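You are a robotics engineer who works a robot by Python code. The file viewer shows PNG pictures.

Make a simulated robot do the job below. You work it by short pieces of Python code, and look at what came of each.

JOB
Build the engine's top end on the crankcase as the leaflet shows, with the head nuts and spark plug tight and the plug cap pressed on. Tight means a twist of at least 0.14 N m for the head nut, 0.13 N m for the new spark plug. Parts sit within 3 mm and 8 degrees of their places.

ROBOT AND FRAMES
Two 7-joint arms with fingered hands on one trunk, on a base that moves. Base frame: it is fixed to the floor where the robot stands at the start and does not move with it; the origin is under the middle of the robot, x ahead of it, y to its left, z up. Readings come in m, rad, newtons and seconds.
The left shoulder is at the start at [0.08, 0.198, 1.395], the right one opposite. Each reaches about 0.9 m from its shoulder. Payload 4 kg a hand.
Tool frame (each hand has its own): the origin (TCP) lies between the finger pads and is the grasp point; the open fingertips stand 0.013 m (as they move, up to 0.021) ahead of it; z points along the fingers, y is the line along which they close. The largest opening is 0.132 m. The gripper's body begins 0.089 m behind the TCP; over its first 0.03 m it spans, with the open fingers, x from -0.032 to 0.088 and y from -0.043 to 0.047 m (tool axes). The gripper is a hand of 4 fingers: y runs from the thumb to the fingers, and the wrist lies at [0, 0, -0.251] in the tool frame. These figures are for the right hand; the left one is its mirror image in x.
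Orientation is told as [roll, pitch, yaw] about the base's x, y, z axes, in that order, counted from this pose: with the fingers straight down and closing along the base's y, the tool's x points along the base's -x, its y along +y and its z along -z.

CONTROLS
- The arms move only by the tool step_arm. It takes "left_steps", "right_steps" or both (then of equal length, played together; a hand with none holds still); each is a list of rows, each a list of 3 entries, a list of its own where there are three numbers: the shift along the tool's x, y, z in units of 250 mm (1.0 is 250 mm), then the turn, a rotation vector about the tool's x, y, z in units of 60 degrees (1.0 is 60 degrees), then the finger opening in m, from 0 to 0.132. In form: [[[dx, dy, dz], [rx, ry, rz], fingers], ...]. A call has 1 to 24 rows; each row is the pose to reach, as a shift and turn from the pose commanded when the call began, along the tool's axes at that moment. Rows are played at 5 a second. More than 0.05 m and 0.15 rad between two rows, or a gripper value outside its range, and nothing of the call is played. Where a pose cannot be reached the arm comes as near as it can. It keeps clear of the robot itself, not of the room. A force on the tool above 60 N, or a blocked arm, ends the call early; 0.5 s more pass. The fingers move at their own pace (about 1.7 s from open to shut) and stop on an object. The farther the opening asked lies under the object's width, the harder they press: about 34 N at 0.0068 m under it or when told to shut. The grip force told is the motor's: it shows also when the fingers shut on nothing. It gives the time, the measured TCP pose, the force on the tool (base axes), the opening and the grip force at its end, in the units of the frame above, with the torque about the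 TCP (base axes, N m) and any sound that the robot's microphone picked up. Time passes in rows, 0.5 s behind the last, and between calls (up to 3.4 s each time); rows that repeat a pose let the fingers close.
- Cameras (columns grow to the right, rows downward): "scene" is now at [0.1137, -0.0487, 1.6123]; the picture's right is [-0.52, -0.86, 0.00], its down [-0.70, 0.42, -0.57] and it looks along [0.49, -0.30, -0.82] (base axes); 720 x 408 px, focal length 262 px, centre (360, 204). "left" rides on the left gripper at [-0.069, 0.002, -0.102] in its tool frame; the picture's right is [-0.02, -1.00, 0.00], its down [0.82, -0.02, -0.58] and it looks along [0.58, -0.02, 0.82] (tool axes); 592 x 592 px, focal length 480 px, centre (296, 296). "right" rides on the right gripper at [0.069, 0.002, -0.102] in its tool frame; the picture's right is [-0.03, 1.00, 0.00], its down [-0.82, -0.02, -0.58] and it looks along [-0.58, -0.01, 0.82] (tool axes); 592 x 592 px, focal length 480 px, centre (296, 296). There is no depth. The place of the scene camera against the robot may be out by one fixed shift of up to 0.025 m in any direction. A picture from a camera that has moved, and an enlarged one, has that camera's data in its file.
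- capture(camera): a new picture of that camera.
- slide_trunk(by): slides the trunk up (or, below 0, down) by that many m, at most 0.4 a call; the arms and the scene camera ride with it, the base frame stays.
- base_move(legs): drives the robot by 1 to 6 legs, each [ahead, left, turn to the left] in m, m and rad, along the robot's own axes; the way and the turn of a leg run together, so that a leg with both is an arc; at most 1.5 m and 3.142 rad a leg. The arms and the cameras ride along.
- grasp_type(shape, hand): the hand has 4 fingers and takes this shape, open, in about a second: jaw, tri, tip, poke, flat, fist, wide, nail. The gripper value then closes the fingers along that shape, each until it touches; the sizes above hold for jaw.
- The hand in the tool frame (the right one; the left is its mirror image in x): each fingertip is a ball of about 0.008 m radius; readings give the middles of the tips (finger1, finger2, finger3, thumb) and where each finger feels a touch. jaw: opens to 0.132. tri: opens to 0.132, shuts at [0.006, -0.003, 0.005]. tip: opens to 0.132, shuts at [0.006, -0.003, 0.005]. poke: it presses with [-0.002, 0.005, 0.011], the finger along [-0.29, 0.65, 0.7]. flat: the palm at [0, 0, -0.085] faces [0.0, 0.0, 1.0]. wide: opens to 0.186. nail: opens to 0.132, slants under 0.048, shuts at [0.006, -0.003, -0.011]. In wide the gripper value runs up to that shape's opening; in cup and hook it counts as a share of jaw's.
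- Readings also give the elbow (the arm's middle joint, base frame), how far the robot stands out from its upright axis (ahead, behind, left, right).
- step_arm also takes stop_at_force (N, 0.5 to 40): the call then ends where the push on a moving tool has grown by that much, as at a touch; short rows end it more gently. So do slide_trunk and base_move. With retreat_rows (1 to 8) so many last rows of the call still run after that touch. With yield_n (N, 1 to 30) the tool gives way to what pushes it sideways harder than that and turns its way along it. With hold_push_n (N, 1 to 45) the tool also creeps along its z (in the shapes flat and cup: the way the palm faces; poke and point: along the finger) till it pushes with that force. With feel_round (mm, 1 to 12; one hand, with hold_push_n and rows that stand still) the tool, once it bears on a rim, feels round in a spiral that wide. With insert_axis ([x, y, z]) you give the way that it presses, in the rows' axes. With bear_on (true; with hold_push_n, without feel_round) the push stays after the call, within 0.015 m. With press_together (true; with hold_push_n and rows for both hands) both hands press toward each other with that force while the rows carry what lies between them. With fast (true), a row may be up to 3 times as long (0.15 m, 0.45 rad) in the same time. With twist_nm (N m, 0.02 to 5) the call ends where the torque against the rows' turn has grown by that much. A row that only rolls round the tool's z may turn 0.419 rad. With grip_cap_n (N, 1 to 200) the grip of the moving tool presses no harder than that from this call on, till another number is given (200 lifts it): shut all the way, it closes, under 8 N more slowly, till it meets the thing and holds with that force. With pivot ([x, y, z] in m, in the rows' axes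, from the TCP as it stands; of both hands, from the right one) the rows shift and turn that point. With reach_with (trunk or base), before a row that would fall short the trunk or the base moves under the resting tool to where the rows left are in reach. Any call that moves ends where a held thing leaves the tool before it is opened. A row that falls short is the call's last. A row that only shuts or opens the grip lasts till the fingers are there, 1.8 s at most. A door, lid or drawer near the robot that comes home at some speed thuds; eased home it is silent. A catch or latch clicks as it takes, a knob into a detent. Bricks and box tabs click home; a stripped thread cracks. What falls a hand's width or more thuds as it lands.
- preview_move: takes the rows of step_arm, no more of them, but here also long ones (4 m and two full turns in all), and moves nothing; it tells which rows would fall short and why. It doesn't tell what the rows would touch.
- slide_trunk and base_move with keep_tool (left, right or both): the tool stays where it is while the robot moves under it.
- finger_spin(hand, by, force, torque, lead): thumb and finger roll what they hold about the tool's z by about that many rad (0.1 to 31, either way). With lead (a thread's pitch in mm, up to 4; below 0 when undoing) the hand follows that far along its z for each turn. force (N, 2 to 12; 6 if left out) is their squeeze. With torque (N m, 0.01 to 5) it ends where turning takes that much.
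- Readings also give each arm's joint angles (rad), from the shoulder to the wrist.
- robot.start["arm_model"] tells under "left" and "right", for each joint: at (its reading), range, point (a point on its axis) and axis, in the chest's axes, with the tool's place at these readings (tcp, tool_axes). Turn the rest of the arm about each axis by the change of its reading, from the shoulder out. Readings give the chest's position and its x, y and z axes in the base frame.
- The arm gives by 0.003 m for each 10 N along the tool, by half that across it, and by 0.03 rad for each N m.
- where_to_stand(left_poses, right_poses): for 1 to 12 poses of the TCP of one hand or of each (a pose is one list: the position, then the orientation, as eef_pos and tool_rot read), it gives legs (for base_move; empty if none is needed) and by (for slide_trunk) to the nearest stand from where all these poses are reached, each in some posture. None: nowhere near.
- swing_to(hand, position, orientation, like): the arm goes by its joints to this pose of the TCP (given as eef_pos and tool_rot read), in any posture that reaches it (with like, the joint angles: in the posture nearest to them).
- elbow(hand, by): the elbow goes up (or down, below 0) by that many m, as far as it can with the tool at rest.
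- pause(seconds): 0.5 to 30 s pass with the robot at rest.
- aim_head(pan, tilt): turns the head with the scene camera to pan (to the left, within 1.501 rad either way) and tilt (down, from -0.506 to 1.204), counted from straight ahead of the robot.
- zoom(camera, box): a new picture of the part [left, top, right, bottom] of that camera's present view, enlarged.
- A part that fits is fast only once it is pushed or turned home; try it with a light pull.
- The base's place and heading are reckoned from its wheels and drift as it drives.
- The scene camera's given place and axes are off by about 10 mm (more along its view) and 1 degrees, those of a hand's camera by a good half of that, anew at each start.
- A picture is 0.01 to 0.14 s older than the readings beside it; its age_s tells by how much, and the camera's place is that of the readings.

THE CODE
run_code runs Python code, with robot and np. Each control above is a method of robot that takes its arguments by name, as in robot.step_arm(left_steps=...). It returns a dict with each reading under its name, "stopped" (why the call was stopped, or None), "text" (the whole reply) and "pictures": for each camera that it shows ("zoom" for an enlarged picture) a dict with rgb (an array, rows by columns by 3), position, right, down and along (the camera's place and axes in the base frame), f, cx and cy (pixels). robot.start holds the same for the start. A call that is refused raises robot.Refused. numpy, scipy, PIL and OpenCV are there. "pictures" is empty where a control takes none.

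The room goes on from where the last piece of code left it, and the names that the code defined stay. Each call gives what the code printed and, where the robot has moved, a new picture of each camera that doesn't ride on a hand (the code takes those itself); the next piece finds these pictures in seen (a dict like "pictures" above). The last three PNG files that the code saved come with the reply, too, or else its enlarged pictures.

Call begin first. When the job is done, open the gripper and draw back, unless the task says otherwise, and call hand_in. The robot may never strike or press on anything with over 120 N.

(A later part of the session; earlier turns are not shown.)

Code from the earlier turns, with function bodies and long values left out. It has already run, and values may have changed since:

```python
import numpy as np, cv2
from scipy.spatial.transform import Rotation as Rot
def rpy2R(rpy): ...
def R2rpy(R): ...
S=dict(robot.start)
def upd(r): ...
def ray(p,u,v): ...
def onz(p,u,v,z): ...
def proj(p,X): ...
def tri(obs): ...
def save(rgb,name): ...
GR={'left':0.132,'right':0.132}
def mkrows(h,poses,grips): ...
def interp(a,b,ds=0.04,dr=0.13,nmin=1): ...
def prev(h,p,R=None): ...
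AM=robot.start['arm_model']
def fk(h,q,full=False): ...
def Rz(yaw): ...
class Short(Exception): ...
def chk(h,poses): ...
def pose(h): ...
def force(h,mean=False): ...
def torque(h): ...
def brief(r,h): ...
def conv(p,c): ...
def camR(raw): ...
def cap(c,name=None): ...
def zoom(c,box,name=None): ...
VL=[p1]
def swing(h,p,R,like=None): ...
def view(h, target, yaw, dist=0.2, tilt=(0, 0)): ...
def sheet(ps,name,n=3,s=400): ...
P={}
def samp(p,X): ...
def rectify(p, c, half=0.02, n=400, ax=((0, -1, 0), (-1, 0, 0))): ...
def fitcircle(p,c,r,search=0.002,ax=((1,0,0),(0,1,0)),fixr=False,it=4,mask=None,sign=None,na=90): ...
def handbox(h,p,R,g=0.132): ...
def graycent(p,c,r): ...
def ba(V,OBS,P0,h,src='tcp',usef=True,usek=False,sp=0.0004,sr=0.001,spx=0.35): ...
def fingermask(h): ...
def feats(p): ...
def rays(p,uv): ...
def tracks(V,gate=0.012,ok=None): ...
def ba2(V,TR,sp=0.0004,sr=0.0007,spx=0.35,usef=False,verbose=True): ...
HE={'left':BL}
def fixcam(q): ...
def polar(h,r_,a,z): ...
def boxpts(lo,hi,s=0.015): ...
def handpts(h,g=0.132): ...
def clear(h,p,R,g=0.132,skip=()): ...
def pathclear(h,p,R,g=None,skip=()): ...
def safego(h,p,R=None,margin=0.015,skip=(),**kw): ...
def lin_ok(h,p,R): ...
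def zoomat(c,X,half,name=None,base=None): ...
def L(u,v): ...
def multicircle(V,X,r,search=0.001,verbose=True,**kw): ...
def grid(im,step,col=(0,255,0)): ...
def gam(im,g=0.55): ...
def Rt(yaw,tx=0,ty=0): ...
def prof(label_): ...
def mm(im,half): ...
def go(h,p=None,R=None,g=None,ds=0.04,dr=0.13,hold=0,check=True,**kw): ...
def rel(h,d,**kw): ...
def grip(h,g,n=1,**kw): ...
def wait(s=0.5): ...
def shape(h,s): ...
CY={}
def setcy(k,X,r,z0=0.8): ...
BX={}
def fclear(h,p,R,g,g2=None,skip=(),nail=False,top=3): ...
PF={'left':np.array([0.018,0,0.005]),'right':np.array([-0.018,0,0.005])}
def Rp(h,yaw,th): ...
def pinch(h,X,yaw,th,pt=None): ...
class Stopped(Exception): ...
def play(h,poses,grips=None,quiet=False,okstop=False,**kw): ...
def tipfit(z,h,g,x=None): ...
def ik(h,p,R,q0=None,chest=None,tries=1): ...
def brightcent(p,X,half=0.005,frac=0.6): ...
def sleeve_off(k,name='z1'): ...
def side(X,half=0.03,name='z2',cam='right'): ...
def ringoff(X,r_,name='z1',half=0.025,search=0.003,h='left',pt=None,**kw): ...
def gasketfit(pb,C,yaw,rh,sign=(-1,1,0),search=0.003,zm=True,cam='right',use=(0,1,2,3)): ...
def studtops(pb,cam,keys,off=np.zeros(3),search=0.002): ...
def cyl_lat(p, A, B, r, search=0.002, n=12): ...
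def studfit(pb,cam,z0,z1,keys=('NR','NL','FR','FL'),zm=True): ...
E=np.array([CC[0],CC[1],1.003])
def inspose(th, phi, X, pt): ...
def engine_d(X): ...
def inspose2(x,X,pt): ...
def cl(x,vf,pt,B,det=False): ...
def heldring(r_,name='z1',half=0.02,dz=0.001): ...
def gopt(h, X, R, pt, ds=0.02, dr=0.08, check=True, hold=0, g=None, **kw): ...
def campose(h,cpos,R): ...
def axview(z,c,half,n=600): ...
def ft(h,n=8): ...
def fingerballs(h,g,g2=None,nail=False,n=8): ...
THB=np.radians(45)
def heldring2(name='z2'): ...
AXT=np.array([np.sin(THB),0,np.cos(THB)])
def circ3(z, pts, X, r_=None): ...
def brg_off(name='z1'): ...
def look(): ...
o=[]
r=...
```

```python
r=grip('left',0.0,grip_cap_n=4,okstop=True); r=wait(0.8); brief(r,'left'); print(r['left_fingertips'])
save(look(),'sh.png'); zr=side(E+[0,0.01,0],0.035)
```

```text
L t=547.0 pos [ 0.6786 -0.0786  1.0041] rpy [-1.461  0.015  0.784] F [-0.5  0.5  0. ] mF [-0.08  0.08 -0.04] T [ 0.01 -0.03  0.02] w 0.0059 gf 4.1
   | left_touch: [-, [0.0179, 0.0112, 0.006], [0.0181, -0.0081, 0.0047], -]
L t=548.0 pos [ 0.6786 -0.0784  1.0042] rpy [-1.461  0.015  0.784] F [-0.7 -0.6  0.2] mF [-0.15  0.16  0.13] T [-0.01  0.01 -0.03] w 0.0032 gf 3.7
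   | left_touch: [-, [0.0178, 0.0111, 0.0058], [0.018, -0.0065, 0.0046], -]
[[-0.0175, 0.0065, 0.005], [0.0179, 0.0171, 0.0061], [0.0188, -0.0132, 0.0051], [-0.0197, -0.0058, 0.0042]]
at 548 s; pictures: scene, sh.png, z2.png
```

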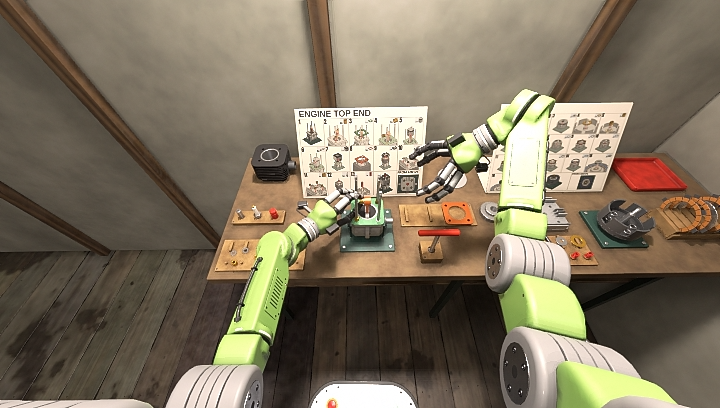

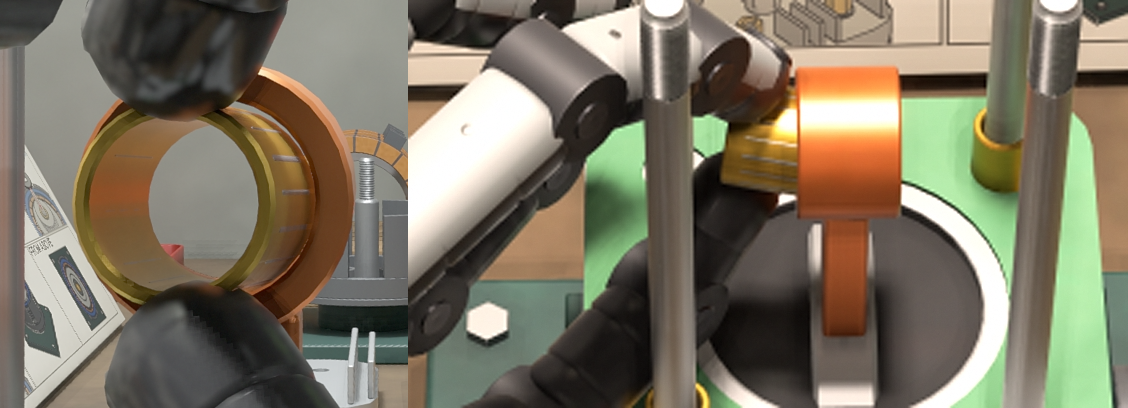

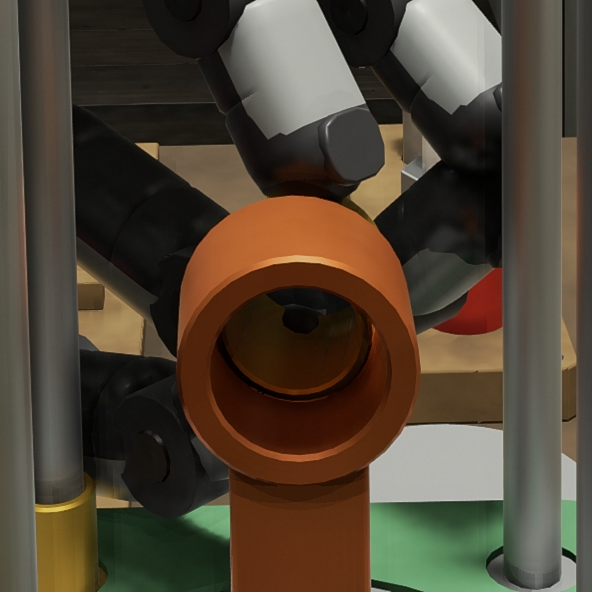

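```python
r=rel('left',[0.0003,0.004,0],ds=0.0008,hold=1,okstop=True)
r=rel('left',[0,0.008,0],ds=0.0012,hold=1,okstop=True); wait(0.5)
save(look(),'sh.png')
r=rel('left',[0,0.05,0],ds=0.005,hold=1); wait(0.5)
pb=cap('left'); tp,tR=pb['tool']; z=zoomat('left',tp+tR@PF['left'],0.02,'z1',pb)
```

```text
L t=549.5 pos [ 0.6796 -0.0739  1.0051] rpy [-1.465  0.016  0.784] F [0.  0.  0.6]  T [-0.03  0.04  0.  ] w 0.0034 gf 4.6
   | left_touch: [-, [0.0174, 0.0111, 0.0063], [0.0183, -0.007, 0.0056], -]
L t=551.2 pos [ 0.6777 -0.0652  1.0057] rpy [-1.463  0.017  0.784] F [-0.2  0.3 -0.3]  T [ 0.01  0.   -0.02] w 0.0034 gf 3.9
   | left_touch: [-, [0.0183, 0.0105, 0.0055], [0.0183, -0.0075, 0.0046], -]
L t=554.1 pos [ 0.6787 -0.014   1.0063] rpy [-1.464  0.015  0.784] F [-0.1  0.3 -0.9]  T [ 0.01 -0.01  0.  ] w 0.0034 gf 4.3
   | left_touch: [-, [0.0173, 0.0114, 0.006], [0.0178, -0.0065, 0.0057], -]
at 555 s; pictures: scene, sh.png, z1.png
```

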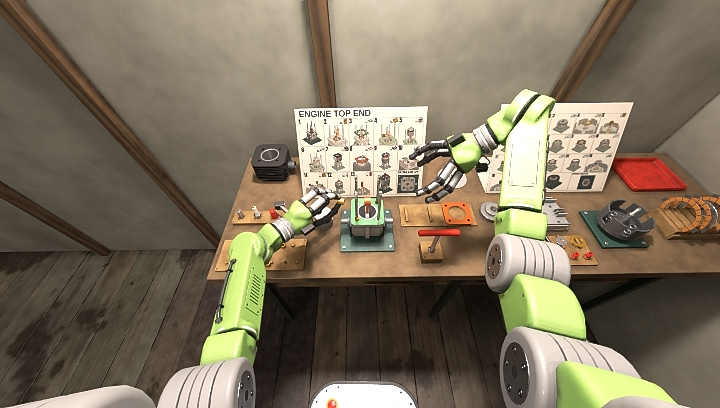

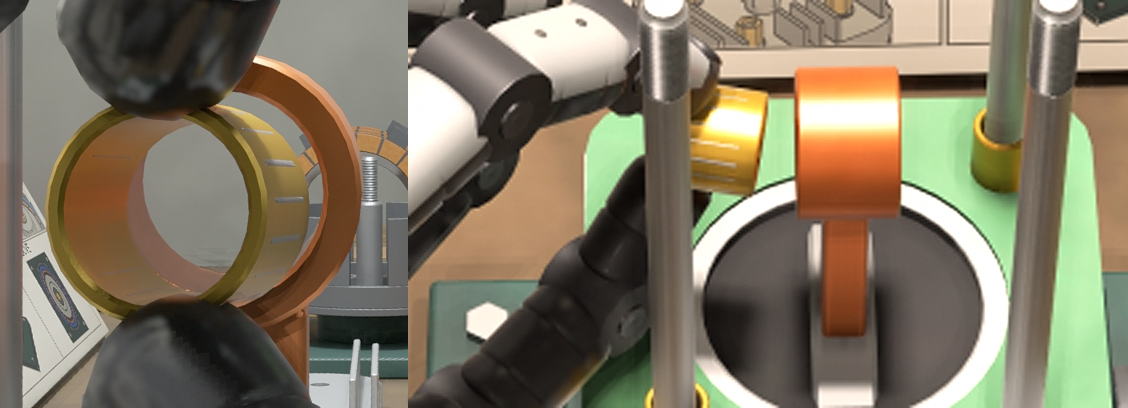

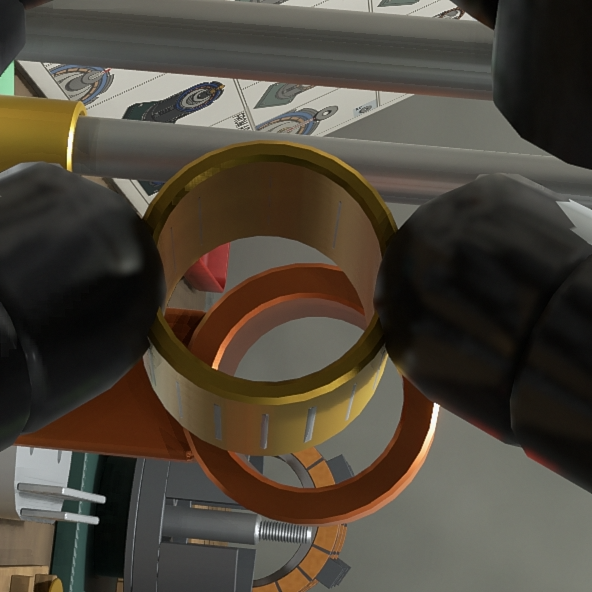

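```python
THX=np.radians(54)
r=gopt('left',[0.69,0.04,1.0],Rp('left',-0.4,THB),PF['left'],quiet=True)
r=gopt('left',[0.64,0.06,0.99],Rp('left',-1.2,THX),PF['left'],quiet=True)
r=gopt('left',[0.585,0.04,0.96],Rp('left',-1.75,THX),PF['left'],quiet=True)
print(fclear('left',*pinch('left',[0.585,0.04,0.8695],-1.75,THX),0.028),S['left_joint angles'])
r=gopt('left',[0.585,0.04,0.879],Rp('left',-1.75,THX),PF['left'],ds=0.01,hold=1,stop_at_force=3)
r=rel('left',[0,0,-0.013],ds=0.001,stop_at_force=1.8); r=wait(0.5); brief(r,'left')
pb=cap('left','l1'); tp,tR=pb['tool']; print(tp+tR@PF['left']); zs=zoom('scene',[290,215,350,265],'z3')
```

```text
[(15.3, 'piston'), (24.4, 'peg5'), (42.9, 'shaft')] [0.311, 0.038, 1.239, 0.197, 1.772, -2.396, 0.548]
L t=567.2 pos [0.5838 0.0354 0.8987] rpy [ 0.005 -0.943 -1.75 ] F [ 0.2 -0.1 -0.8]  T [ 0.   -0.02 -0.03] w 0.0033 gf 4.1
   | left_touch: [-, [0.0175, 0.0107, 0.0054], [0.0183, -0.0066, 0.0054], -]
L t=570.3 pos [0.5842 0.035  0.8851] rpy [ 0.003 -0.943 -1.748] F [-0.4 -0.2 -0.2]  T [-0.04 -0.01  0.02] w 0.0033 gf 4.0
   | left_touch: [-, [0.0178, 0.0109, 0.0061], [0.0189, -0.0072, 0.0052], -]
L t=570.8 pos [0.5844 0.035  0.8851] rpy [ 0.003 -0.942 -1.749] F [-0.2  0.1 -0.4] mF [-0.13  0.11 -0.36] T [ 0.02 -0.01  0.02] w 0.0033 gf 4.1
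   | left_touch: [-, [0.0181, 0.011, 0.006], [0.0191, -0.0072, 0.0051], -]
[0.5855 0.0415 0.8674]
at 571 s; pictures: scene, l1.png, z3.png
```

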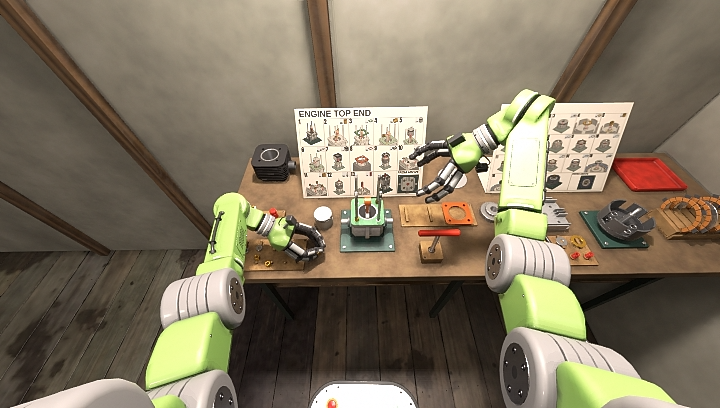

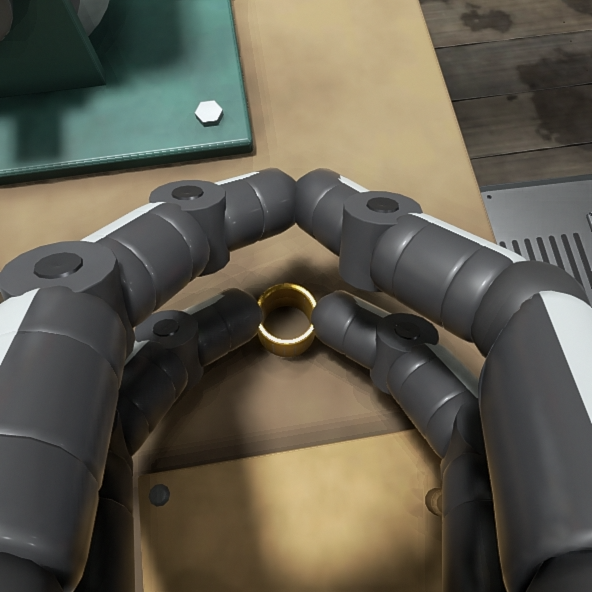

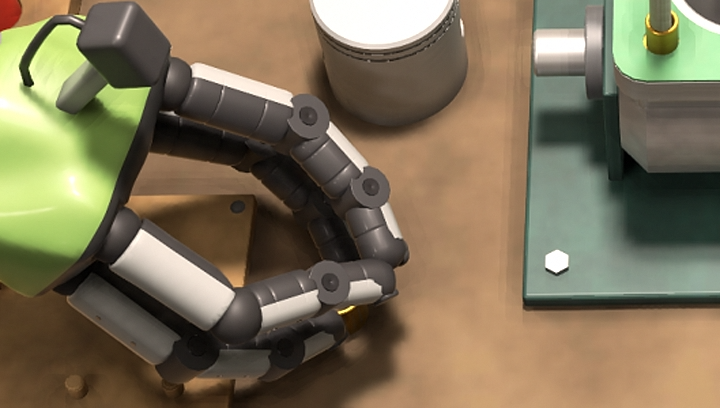

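```python
r=rel('left',[0,0,-0.006],ds=0.0007,stop_at_force=1.8); r=wait(0.5); brief(r,'left'); tp,tR=pose('left'); print(tp+tR@PF['left'])
assert force('left',True)[2]>0.3 or r['stopped']
r=grip('left',0.03,n=4,quiet=True); wait(0.7)
r=rel('left',[0,0,0.03],ds=0.006,quiet=True); wait(0.5)
X,d=ringoff(np.array([0.5865,0.0415,0.870]),0.009); P['brg']=X
```

```text
(cmd reset; err 0.0054 0.000)
L t=572.1 pos [0.5851 0.0341 0.8844] rpy [ 0.003 -0.942 -1.749] F [-1.1 -0.2  2.2]  T [ 0.01 -0.01  0.03] w 0.0033 gf 4.3
   | left_touch: [-, [0.018, 0.0111, 0.0056], [0.0183, -0.007, 0.0053], -] | stopped in row 4 (left hand): the force on the tool changed by as much as was asked; the commanded pose now lies on the row's line, as far along as the tool got
L t=572.7 pos [0.585  0.0341 0.8845] rpy [ 0.003 -0.942 -1.749] F [-0.2 -0.1  2. ] mF [-0.08  0.18  1.4 ] T [0.01 0.01 0.01] w 0.0033 gf 3.6
   | left_touch: [-, [0.0185, 0.0104, 0.0065], [0.0183, -0.0078, 0.0054], -]
[0.5862 0.0405 0.867 ]
ring [0.5863 0.0407 0.87  ] r 8.90 e 0.009 by size [0.5862 0.0403 0.8683] off mm [  1.0629  -1.0312 -28.9527]
at 577 s; pictures: scene, z1.png
```

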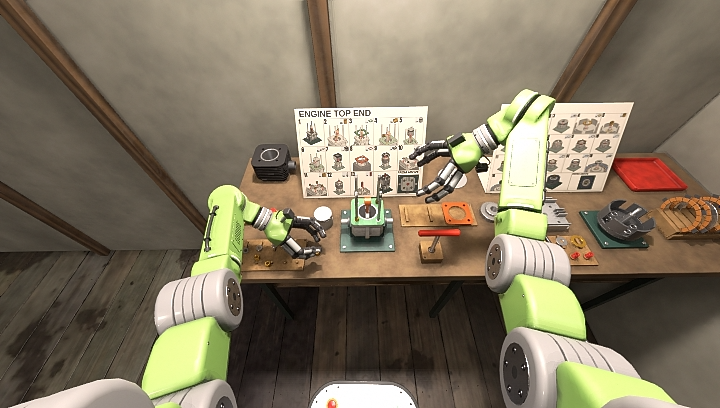

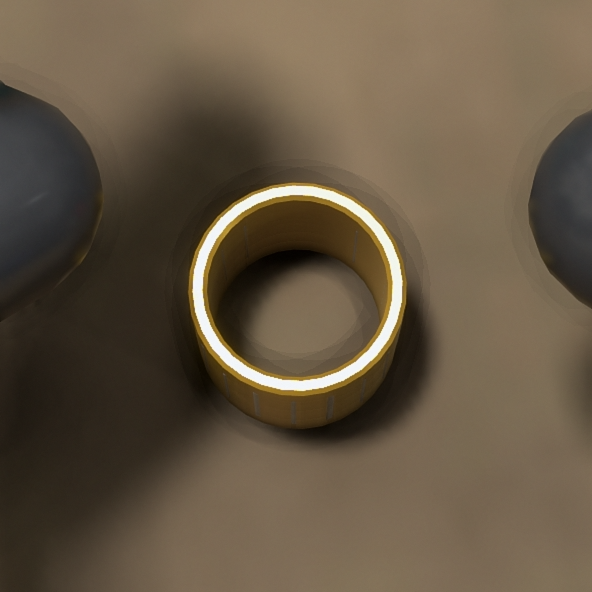

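```python
setcy('brg',P['brg'],0.0093); ZTAB=0.851
r=gopt('left',[0.60,0.08,0.99],Rp('left',-1.6,0.7),PF['left'],quiet=True)
r=grip('left',0.132,quiet=True)
VP=[]
p,R=view('left',[0.70,0.035,0.89],-1.57,0.24,(-0.95,0)); print(p,R[:,2]); safego('left',p,R,0.012,quiet=True,hold=1); wait(0.5)
VP.append(zoomat('left',[0.70,0.035,0.885],0.05,'z1'))
r=safego('left',[0.68,0.20,1.03],Rt(-1.57,-0.3),quiet=True)
p,R=view('left',[0.72,0.26,0.885],-3.14,0.23,(0,-0.25)); safego('left',p,R,0.012,quiet=True,hold=1); wait(0.5)
pb=cap('left'); VL.append(pb); VK=[pb]; zk=zoomat('left',[0.72,0.25,0.885],0.08,None,pb)
save(grid(rectify(zk,[0.72,0.25,0.885],0.07,1120,((0,-1,0),(0,0,-1)))[240:880],40),'z2.png')
```

```text
[0.7017 0.0703 1.0015] [ 0.     -0.8134 -0.5817]
at 587 s; pictures: scene, z1.png, z2.png
```

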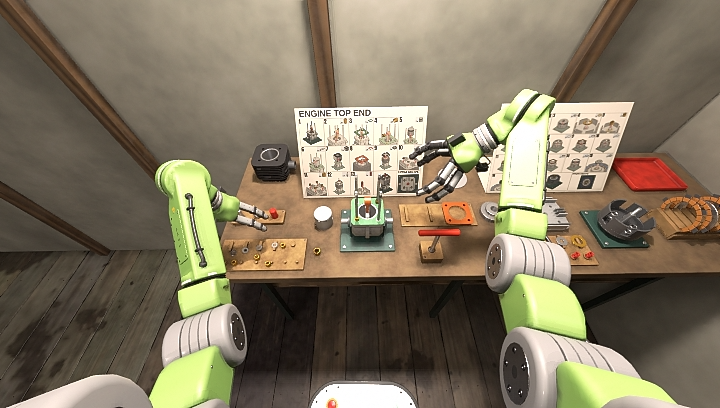

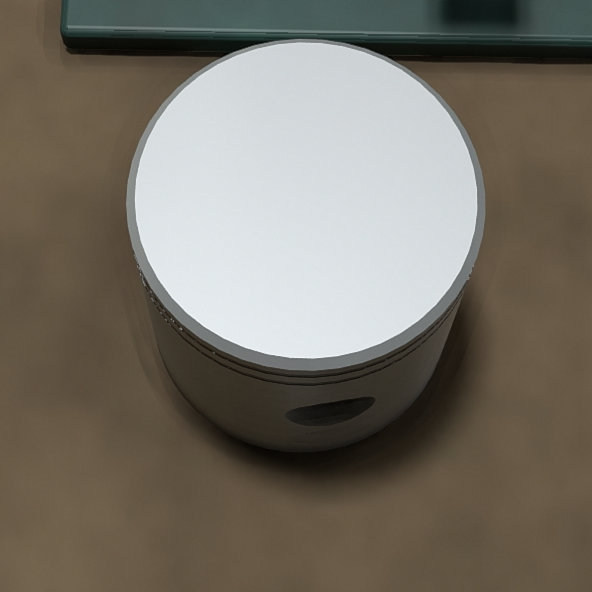

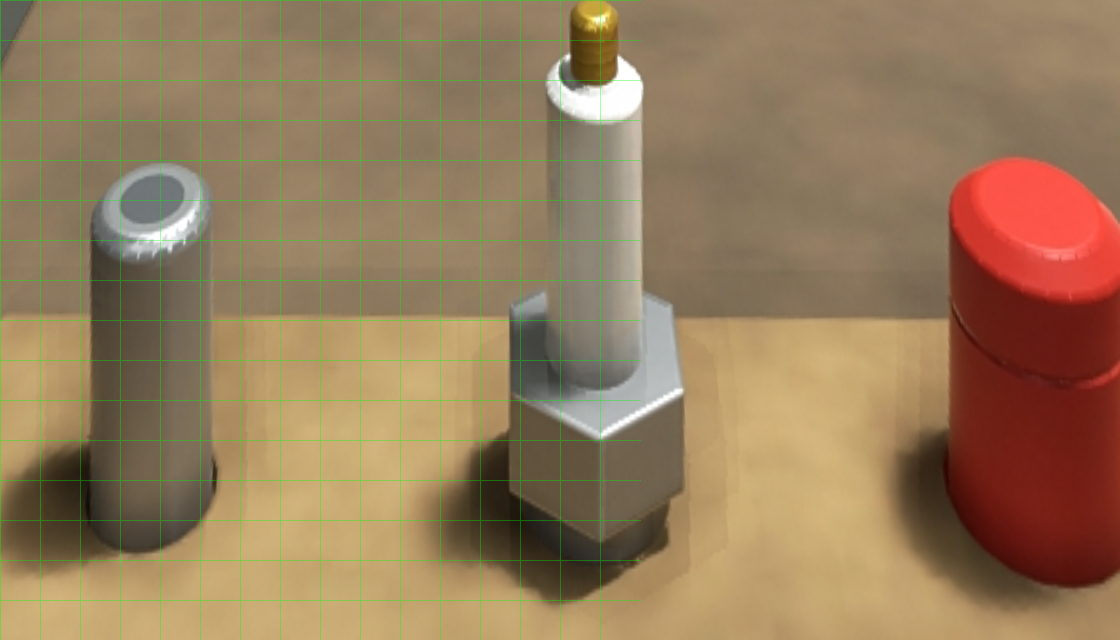

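```python
CY['plugtip']=(P['plugtip'][0],P['plugtip'][1],0.006,0.8,0.924); CY['plughex']=(P['plugtip'][0],P['plugtip'][1],0.012,0.8,0.882)
BX['rack']=([0.695,0.16,0.8],[0.745,0.332,0.8635])
for yaw in np.arange(-1.4,0.7,0.2):
    p,R=pinch('left',[*P['pintop'][:2],0.877],yaw,THB); e,q=ik('left',p,R)
    print(round(yaw,1),fclear('left',p,R,0.024,skip=('pintop',)),fclear('left',p,R,0.01,0.0,skip=('pintop',),top=1),'%.3f'%e,q.round(2))
```

```text
-1.4 [(4.4, 'rack'), (15.9, 'plugtip'), (18.2, 'plughex')] [(4.4, 'rack')] 0.238 [ 0.63  1.13 -0.21  0.33  1.19 -1.67 -0.02]
-1.2 [(4.4, 'rack'), (10.9, 'plugtip'), (14.9, 'plughex')] [(4.4, 'rack')] 0.132 [ 0.65  1.11 -0.21  0.33  1.24 -1.63  0.08]
-1.0 [(4.4, 'rack'), (9.2, 'plugtip'), (13.9, 'plughex')] [(4.4, 'rack')] 0.021 [ 0.66  1.09 -0.21  0.33  1.28 -1.59  0.18]
-0.8 [(4.4, 'rack'), (9.4, 'plugtip'), (15.0, 'plughex')] [(4.4, 'rack')] 0.000 [ 0.66  0.6   0.39  0.38  1.27 -1.57  0.42]
-0.6 [(4.4, 'rack'), (9.9, 'plugtip'), (17.0, 'plughex')] [(4.4, 'rack')] 0.000 [ 0.64  0.35  0.6   0.5   1.2  -1.46  0.59]
-0.4 [(4.4, 'rack'), (7.5, 'plugtip'), (14.6, 'plughex')] [(4.4, 'rack')] 0.000 [ 0.61  0.17  0.71  0.62  1.08 -1.31  0.77]
-0.2 [(3.2, 'plugtip'), (4.4, 'rack'), (8.3, 'plughex')] [(4.4, 'rack')] 0.000 [ 0.57  0.04  0.77  0.74  0.92 -1.17  0.97]
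-0.0 [(0.4, 'plugtip'), (2.4, 'plughex'), (4.4, 'rack')] [(4.4, 'rack')] 0.000 [ 0.5  -0.04  0.77  0.85  0.7  -1.05  1.24]
0.2 [(-0.7, 'plughex'), (0.3, 'plugtip'), (4.4, 'rack')] [(4.4, 'rack')] 0.225 [ 0.54  0.44 -0.43  1.63 -2.84  0.96 -2.4 ]
0.4 [(-7.4, 'plugtip'), (-0.4, 'plughex'), (4.4, 'rack')] [(-3.2, 'plugtip')] 0.180 [ 0.45 -0.22  1.42  0.05 -2.84  0.48 -2.08]
0.6 [(-9.0, 'plugtip'), (2.9, 'plughex'), (4.4, 'rack')] [(-9.0, 'plugtip')] 0.323 [ 0.19 -0.2   1.3   0.05 -1.18 -0.54 -2.98]
at 587 s; pictures: none, as the robot has not moved
```

```python
YP=-0.55
r=go('left',[0.66,0.26,1.04],Rp('left',-2.0,0.1),quiet=True,g=0.026)
r=go('left',[0.69,0.28,1.02],Rp('left',YP,0.5),quiet=True)
r=gopt('left',[*P['pintop'][:2],0.95],Rp('left',YP,THB),PF['left'],quiet=True)
r=gopt('left',[*P['pintop'][:2],0.915],Rp('left',YP,THB),PF['left'],ds=0.01,hold=1); wait(0.5)
pb=cap('left','l1'); z=zoomat('left',P['pintop'],0.02,'z1',pb)
for r0 in(0.0039,0.006,0.0074):
    c,rr,e=fitcircle(z,P['pintop'],r0,0.0015); print(c,rr,e)
```

```text
L t=595.5 pos [0.7266 0.2968 0.9325] rpy [-0.001 -0.785 -0.551] F [ 0.2  0.1 -0.2]  T [-0.    0.01  0.04] w 0.0262 gf 0.1
[0.7202 0.3001 0.8985] 0.003973399081369783 2.1316718990202835e-05
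[0.7201 0.302  0.8985] 0.005745645038000614 5.7288535395868655e-05
[0.72   0.3002 0.8985] 0.007382382622629627 1.1443117585153102e-05
at 596 s; pictures: scene, l1.png, z1.png
```

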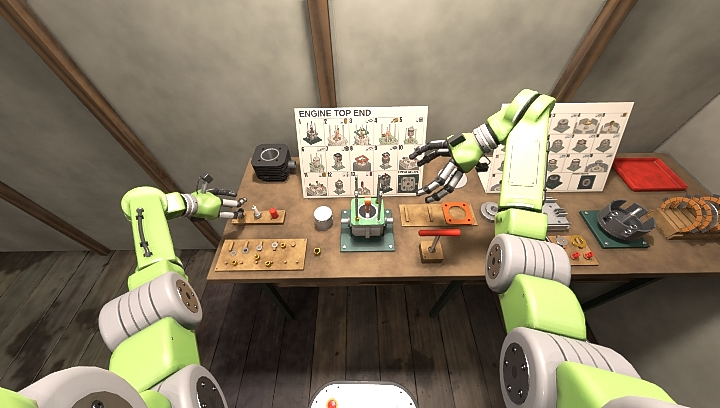

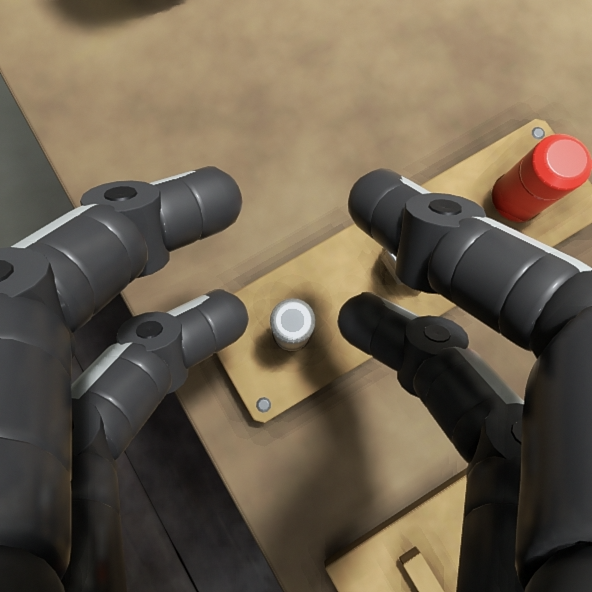

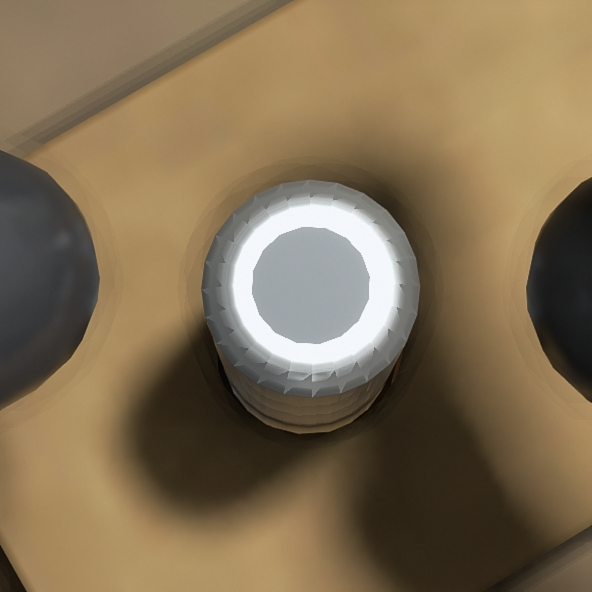

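```python
X,d=ringoff(np.array([0.7202,0.3001,0.898]),0.004,None,0.02,0.001,sign=(1,1,1))
r=rel('left',d+[0,0,-0.015],ds=0.005,stop_at_force=3,hold=1,quiet=True); wait(0.5)
for i in range(4):
    X,d=ringoff(X,0.004,'z1',0.02,0.0015,sign=(1,1,1)); e_=d-[0,0,0.0215]
    if np.linalg.norm(e_[:2])<0.0005 and abs(e_[2])<0.001: break
    r=rel('left',e_*0.9,ds=0.003,hold=1,quiet=True,stop_at_force=3); wait(0.5)
r=grip('left',0.0,grip_cap_n=10); r=wait(0.8); brief(r,'left'); print(r['left_fingertips'])
r=rel('left',[0,0,0.02],ds=0.002,hold=1,stop_at_force=6)
r=rel('left',[0,0,0.05],ds=0.006,hold=1); r=wait(1); brief(r,'left')
pb=cap('left','l1'); zs=zoom('scene',[215,175,295,235],'z3')
```

```text
ring [0.7202 0.3001 0.898 ] r 3.99 e 0.017 by size [0.7203 0.3001 0.8974] off mm [  1.5904  -0.947  -18.0908]
ring [0.7205 0.3006 0.8974] r 4.01 e 0.018 by size [0.7205 0.3006 0.8979] off mm [-0.9759  0.6394 14.5423]
ring [0.7198 0.3005 0.8979] r 3.95 e 0.017 by size [0.72   0.3004 0.8965] off mm [ 0.4643 -0.4151 21.4343]
ring [0.7201 0.3004 0.8965] r 4.00 e 0.017 by size [0.72   0.3004 0.8967] off mm [ 0.3405 -0.0535 21.7072]
L t=602.8 pos [0.7276 0.2957 0.891 ] rpy [ 0.    -0.786 -0.554] F [-0.2  0.3 -0.7] mF [-0.06  0.03  0.15] T [-0.    0.01  0.02] w 0.003 gf 9.4
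   | left_touch: [-, [0.0189, 0.0069, 0.0044], [0.0182, -0.0075, 0.0046], -]
L t=603.6 pos [0.7276 0.2957 0.8911] rpy [ 0.    -0.786 -0.554] F [ 0.7  0.4 -0.6] mF [-0.2  -0.14 -0.35] T [ 0.02 -0.03  0.  ] w 0.003 gf 9.8
   | left_touch: [-, [0.0194, 0.0067, 0.0036], [0.0177, -0.0077, 0.0046], -]
[[-0.0185, 0.0057, 0.0039], [0.0182, 0.0118, 0.0042], [0.0176, -0.0129, 0.0056], [-0.0184, -0.0043, 0.0041]]
L t=606.3 pos [0.729  0.295  0.9129] rpy [-0.    -0.787 -0.556] F [ 0.6 -0.3 -0.5]  T [-0.02 -0.   -0.03] w 0.003 gf 9.7
   | left_touch: [-, [0.0189, 0.0068, 0.004], [0.0187, -0.0086, 0.0054], -]
L t=608.6 pos [0.7279 0.2953 0.9625] rpy [-0.    -0.787 -0.556] F [-0.9  0.1 -0.7]  T [ 0.02  0.   -0.02] w 0.003 gf 10.1
   | left_touch: [-, [0.0189, 0.0074, 0.0033], [0.0174, -0.0078, 0.0047], -]
L t=609.6 pos [0.7279 0.2953 0.9622] rpy [ 0.001 -0.785 -0.553] F [-0.8 -0.3 -0.8] mF [-0.07  0.37 -0.27] T [-0.01  0.04 -0.01] w 0.003 gf 9.4
   | left_touch: [-, [0.0189, 0.0071, 0.0046], [0.0179, -0.0087, 0.0047], -]
at 610 s; pictures: scene, z1.png, l1.png, z3.png
```

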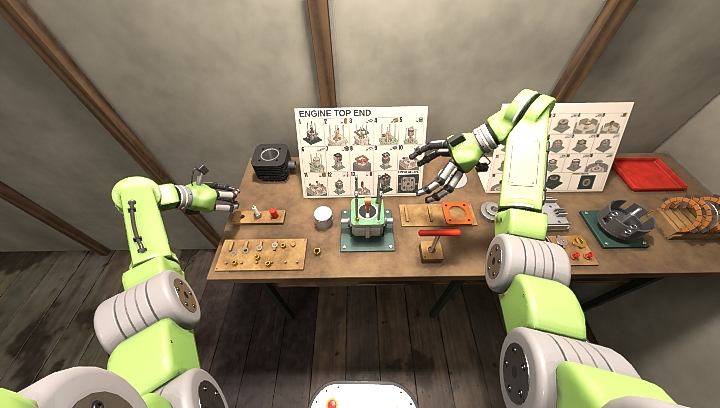

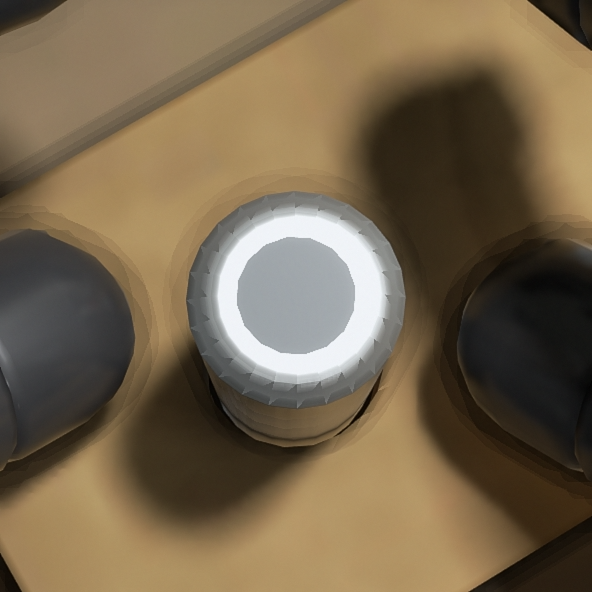

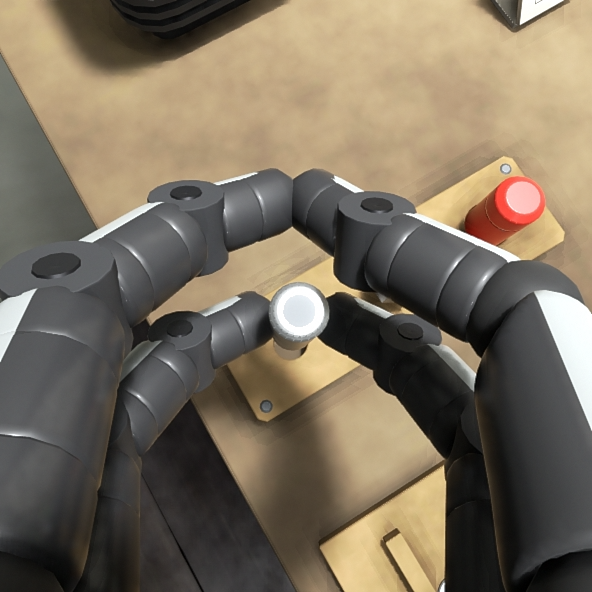

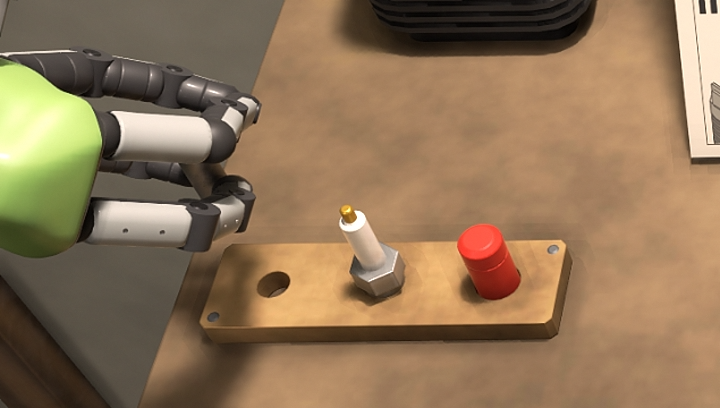

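```python
del CY['pintop']
cv=HE['right']['c']-PF['right']; TOPR=np.arctan2(cv[0],-cv[2]); print(HE['right']['c'],np.degrees(TOPR))
EPS=np.pi/2-TOPR
RU=Rot.from_rotvec([-EPS,0,0]).as_matrix()@inspose2(np.radians([45,90,0]),E,PF['left'])[1]; print(RU@AXT,RU[:,2])
for X in([0.64,0.04,1.09],[0.66,0.06,1.10]):
    p=np.array(X)-RU@PF['left']; e,q=ik('left',p,RU,[0.244,-0.414,1.21,0.552,1.941,-1.271,1.84]); print(X,'%.3f'%e,q.round(2),fclear('left',p,RU,0.01),p-0.251*RU[:,2])
    p=np.array(X)+0.03*(RU@AXT)-Rz(np.pi/2)@PF['right']; e,q=ik('right',p,Rz(np.pi/2)); print('  R %.3f'%e,q.round(2),fclear('right',p,Rz(np.pi/2),0.01))
q=S['right_joint angles']; print(q)
for yaw in(2.6,3.0,3.4,3.8,4.2):
    p,R=pinch('right',[*P['brg'][:2],0.865],yaw,TOPR); e,q=ik('right',p,R,q); print(yaw,'%.3f'%e,q.round(2),fclear('right',p,R,0.028,skip=('brg',)))
```

```text
[ 0.0624  0.0064 -0.091 ] 39.95768817001288
[-0.     -0.6422  0.7665] [ 0.7071 -0.4541  0.542 ]
[0.64, 0.04, 1.09] 0.000 [ 0.22 -0.35  0.74  0.86  2.84 -1.36  1.88] [(53.8, 'n3'), (66.6, 'peg3'), (67.8, 'peg4')] [0.4717 0.1644 0.9415]
  R 0.000 [-0.57  0.75  0.7   0.59  1.93  2.77 -0.68] [(65.1, 'stNL'), (77.1, 'stFL'), (122.1, 'rod')]
[0.66, 0.06, 1.1] 0.000 [ 0.27 -0.32  0.89  0.65  2.84 -1.42  1.92] [(48.3, 'n3'), (62.5, 'peg3'), (63.1, 'peg2')] [0.4917 0.1844 0.9515]
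  R 0.000 [-0.58  0.97  0.44  0.6   2.01  2.68 -0.58] [(87.3, 'stNL'), (90.1, 'stFL'), (143.4, 'rod')]
[0.225, 0.51, 0.576, 0.925, 2.793, 2.815, -1.096]
2.6 0.000 [-0.95  0.45  0.26  0.84  1.89  1.79 -0.63] [(26.7, 'peg6'), (35.8, 'peg5'), (35.8, 'piston')]
3.0 0.000 [-0.91  0.19  0.35  1.12  2.08  1.55 -0.95] [(22.5, 'peg5'), (29.3, 'shaft'), (33.1, 'peg6')]
3.4 0.000 [-0.82  0.03  0.4   1.28  2.41  1.31 -1.35] [(16.8, 'peg5'), (24.3, 'shaft'), (38.2, 'piston')]
3.8 0.000 [-0.67 -0.02  0.4   1.34  2.83  1.21 -1.93] [(21.1, 'shaft'), (22.9, 'peg5'), (32.4, 'piston')]
4.2 0.184 [-0.63  0.36 -0.21  1.66  2.84  1.48 -2.42] [(12.8, 'shaft'), (27.2, 'piston'), (32.1, 'peg5')]
at 610 s; pictures: none, as the robot has not moved
```

```python
def sgo(h,X,R,pt=None,margin=12,skip=(),g=None,**kw):
    pt=np.zeros(3) if pt is None else pt; p0,Ra=pose(h)
    c=min(fclear(h,x-Rr@pt,Rr,max(GR[h],0.012,g or 0),skip=skip)[0] for x,Rr in interp((p0+Ra@pt,Ra),(np.array(X,float),R),0.012,0.06))
    if c[0]<margin: raise Short('too near %s'%(c,))
    kw.setdefault('ds',0.03); kw.setdefault('dr',0.11)
    return gopt(h,X,R,pt,g=g,**kw)
shape('right','tip')
r=sgo('right',[0.66,-0.24,1.13],Rp('right',1.9,0.0),g=0.028,quiet=True)
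r=sgo('right',[0.64,-0.10,1.125],Rp('right',2.8,0.3),quiet=True); print(S['right_joint angles'])
r=sgo('right',[0.62,0.04,1.10],Rp('right',3.3,0.6),PF['right'],quiet=True); print(S['right_joint angles'])
r=sgo('right',[0.586,0.04,0.95],Rp('right',3.3,TOPR),PF['right'],quiet=True); print(S['right_joint angles'])
r=sgo('right',[0.586,0.04,0.895],Rp('right',3.3,TOPR),PF['right'],ds=0.012,hold=1,skip=('brg',)); wait(0.5)
X,d=ringoff(P['brg'],0.009,h='right'); pb=cap('right','r1')
z=zoomat('right',X,0.025,None,pb); print(tipfit(z,'right',0.028))
```

```text
[-0.499, 0.112, 1.449, 0.504, 2.046, 2.342, -1.719]
[-0.763, 0.037, 1.285, 0.752, 2.234, 1.874, -1.679]
[-0.846, -0.197, 1.031, 0.942, 2.302, 1.443, -1.299]
R t=620.5 pos [0.5959 0.0411 0.9094] rpy [ 0.     0.702 -2.984] F [-0.5 -0.4  0.1]  T [-0.    0.01  0.01] w 0.0285 gf 0.1
   | left_touch: [-, [0.0198, 0.0069, 0.0043], [0.0181, -0.0078, 0.0052], -]
ring [0.5864 0.0402 0.8683] r 9.03 e 0.008 by size [0.5864 0.0402 0.8688] off mm [  0.5526   0.4274 -25.6196]
[[-0.0179  0.0223  0.005 ]
 [-0.018  -0.0219  0.005 ]]
at 621 s; pictures: scene, z1.png, r1.png
```

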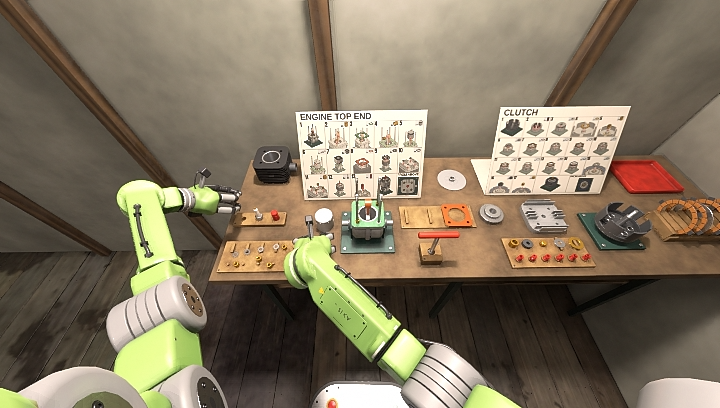

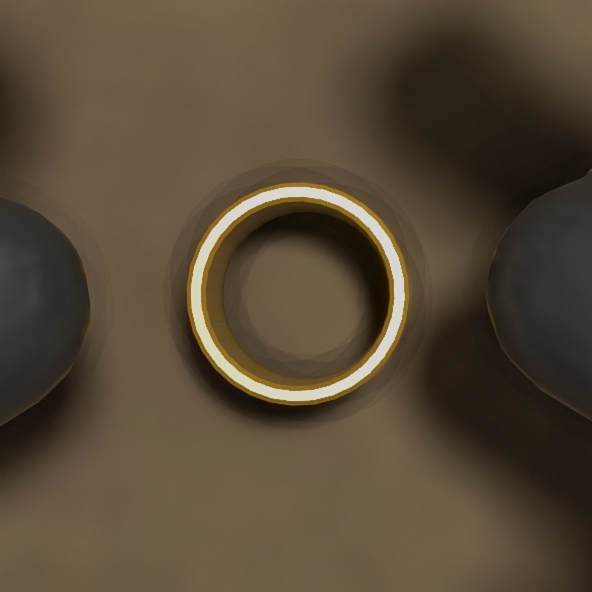

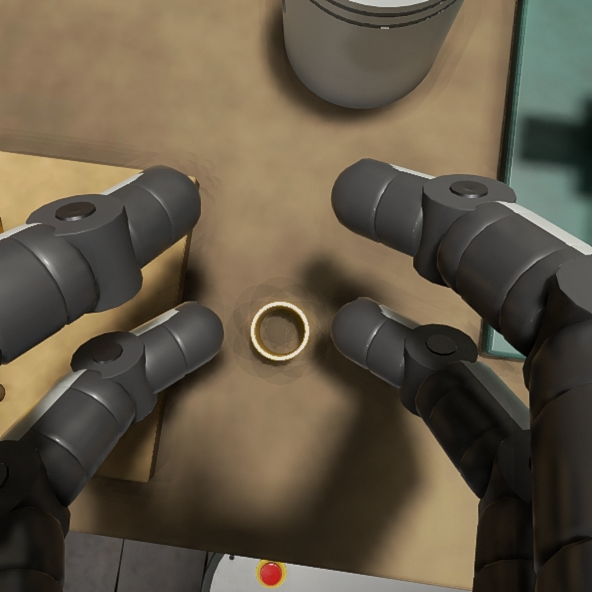

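```python
r=rel('right',d+[0,0,0.002],ds=0.005,stop_at_force=3,hold=1,quiet=True); wait(0.5)
for i in range(4):
    X,d=ringoff(X,0.009,h='right'); e_=d-[0,0,0.003]
    if np.linalg.norm(e_[:2])<0.0005 and abs(e_[2])<0.0008: break
    r=rel('right',e_*0.9,ds=0.003,hold=1,quiet=True,stop_at_force=3); wait(0.5)
r=grip('right',0.0,grip_cap_n=5); r=wait(0.8)
r=rel('right',[0,0,0.04],ds=0.006,hold=1); wait(0.5)
pb=cap('right'); tp,tR=pb['tool']; z=zoomat('right',tp+tR@PF['right'],0.02,'z1',pb); del CY['brg']
AXR=np.array([-np.sin(TOPR),0,np.cos(TOPR)])
def margin(h,q):
    rg=np.array(AM[h]['range']); rg[1,0]=-0.7; m=np.minimum(q-rg[:,0],rg[:,1]-q); return m[[0,1,4,5,6]].min()
for az in(0,0.4,0.8):
  for eps in(0.6,EPS):
    Qz=Rot.from_euler('z',az).as_matrix(); RU=Qz@Rot.from_rotvec([-eps,0,0]).as_matrix()@inspose2(np.radians([45,90,0]),E,PF['left'])[1]
    RR=Qz@Rot.from_rotvec([EPS-eps,0,0]).as_matrix()@Rz(np.pi/2); X=np.array([0.66,0.04,1.09])
    p=X-RU@PF['left']; e,q=ik('left',p,RU,[0.244,-0.414,1.21,0.552,1.941,-1.271,1.84])
    p2=X+0.03*(RU@AXT)-RR@PF['right']; e2,q2=ik('right',p2,RR,[-0.57,0.75,0.7,0.59,1.93,2.77,-0.68])
    print(az,round(eps,2),(RU@AXT)@(RR@AXR),'%.3f'%e,q.round(2),'%.3f'%e2,q2.round(2))
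```

```text
ring [0.5877 0.0404 0.8688] r 8.98 e 0.011 by size [0.5877 0.0404 0.8685] off mm [-0.2488  0.4335 -1.9383]
ring [0.5874 0.0404 0.8685] r 9.01 e 0.009 by size [0.5874 0.0404 0.8686] off mm [0.0254 0.819  2.4388]
ring [0.5876 0.0405 0.8686] r 8.99 e 0.008 by size [0.5876 0.0405 0.8685] off mm [-0.0353 -0.0682  3.2411]
R t=627.4 pos [0.5979 0.0422 0.8801] rpy [ 0.003  0.703 -2.985] F [ 0.3 -0.3  0.7] mF [ 0.15 -0.09 -0.05] T [-0.02  0.01 -0.02] w 0.0044 gf 4.2
   | left_touch: [-, [0.0193, 0.0068, 0.0042], [0.0179, -0.0085, 0.0052], -] | right_touch: [-, [-0.0193, 0.0096, 0.004], [-0.0193, -0.0095, 0.0045], -]
R t=630.0 pos [0.5969 0.0417 0.9206] rpy [ 0.003  0.703 -2.985] F [ 0.   0.4 -0.3]  T [ 0.03 -0.01 -0.01] w 0.0043 gf 4.9
   | left_touch: [-, [0.0186, 0.0067, 0.0037], [0.0177, -0.0083, 0.0056], -] | right_touch: [-, [-0.0191, 0.0095, 0.0038], [-0.0188, -0.0093, 0.0053], -]
0 0.6 -0.9999999999999999 0.000 [ 0.31 -0.37  1.03  0.57  2.61 -1.42  1.84] 0.000 [-0.43  0.68  0.55  0.86  2.37  2.57 -0.52]
0 0.87 -0.9999999999999998 0.000 [ 0.21 -0.18  0.51  0.92  2.84 -1.34  1.87] 0.000 [-0.55  0.86  0.52  0.62  2.04  2.65 -0.59]
0.4 0.6 -0.9999999999999999 0.000 [ 0.09 -0.46  0.65  1.19  2.84 -0.8   1.21] 0.000 [-0.42  0.91  0.42  0.6   2.46  2.48 -0.89]
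0.4 0.87 -0.9999999999999998 0.159 [ 0.09 -0.02 -0.21  1.66  2.84 -0.81  1.42] 0.000 [-0.54  0.95  0.46  0.53  2.15  2.51 -0.89]
0.8 0.6 -0.9999999999999999 0.281 [ 0.01 -0.13 -0.21  1.91  2.84 -0.38  0.86] 0.001 [-0.43  1.45 -0.13  0.34  2.62  2.2  -1.14]
0.8 0.87 -0.9999999999999998 0.442 [ 0.04 -0.09 -0.21  1.81  2.84 -0.55  1.11] 0.000 [-0.54  1.07  0.36  0.44  2.25  2.38 -1.19]
at 631 s; pictures: scene, z1.png
```

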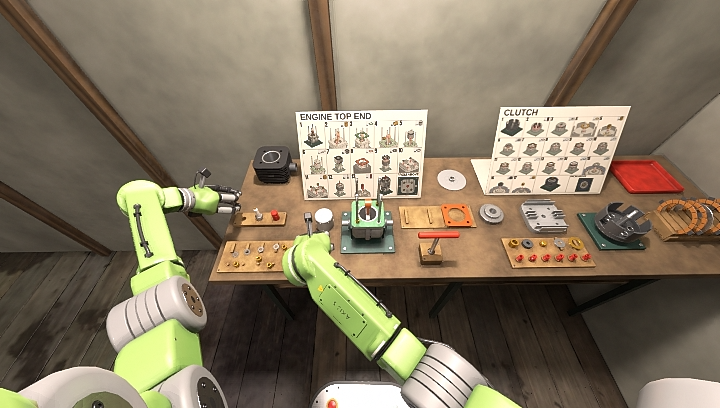

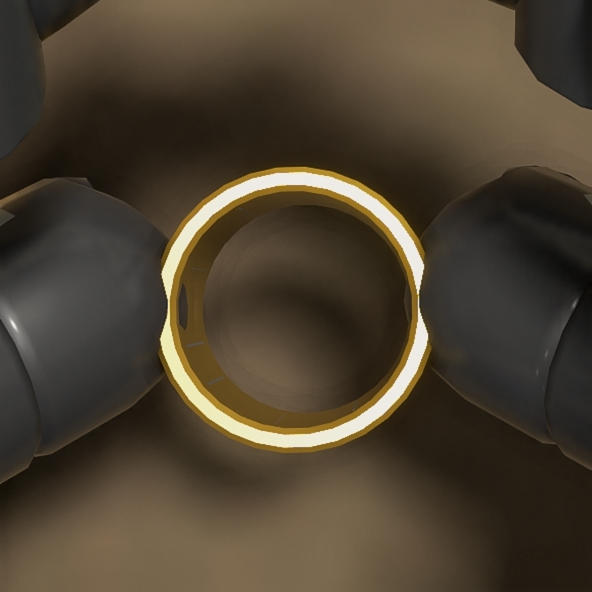

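```python
eps=0.65; Qz=Rot.from_euler('z',-0.1).as_matrix()
RU=Qz@Rot.from_rotvec([-eps,0,0]).as_matrix()@inspose2(np.radians([45,90,0]),E,PF['left'])[1]
RR=Qz@Rot.from_rotvec([EPS-eps,0,0]).as_matrix()@Rz(np.pi/2); XP=np.array([0.66,0.05,1.085]); UP=RU@AXT
r=sgo('right',[0.62,0.03,1.06],Rp('right',3.1,0.6),PF['right'],quiet=True)
r=sgo('right',[0.65,-0.01,1.135],Rp('right',2.3,0.1),PF['right'],quiet=True)
r=sgo('right',XP+0.085*UP,RR,PF['right'],hold=1,quiet=True); print(S['right_joint angles'])
r=sgo('left',[0.71,0.24,1.02],Rp('left',-0.3,THB),PF['left'],quiet=True)
r=sgo('left',[0.70,0.14,1.04],inspose2(np.radians([45,90,0]),E,PF['left'])[1],PF['left'],quiet=True); print(S['left_joint angles'])
r=sgo('left',XP,RU,PF['left'],hold=1,quiet=True); print(S['left_joint angles']); wait(0.5)
pb=cap('right'); tp,tR=pb['tool']; z=zoomat('right',tp+tR@PF['right'],0.03,'z1',pb)
zs=zoomat('scene',XP+0.04*UP+[0.01,-0.02,0.01],0.07,'z3')
```

```text
[-0.414, 0.525, 0.911, 0.686, 2.236, 2.669, -0.541]
[0.583, -0.047, 1.018, 0.347, 2.103, -1.597, 1.784]
[0.358, -0.23, 0.991, 0.387, 2.669, -1.639, 1.958]
at 645 s; pictures: scene, z1.png, z3.png
```

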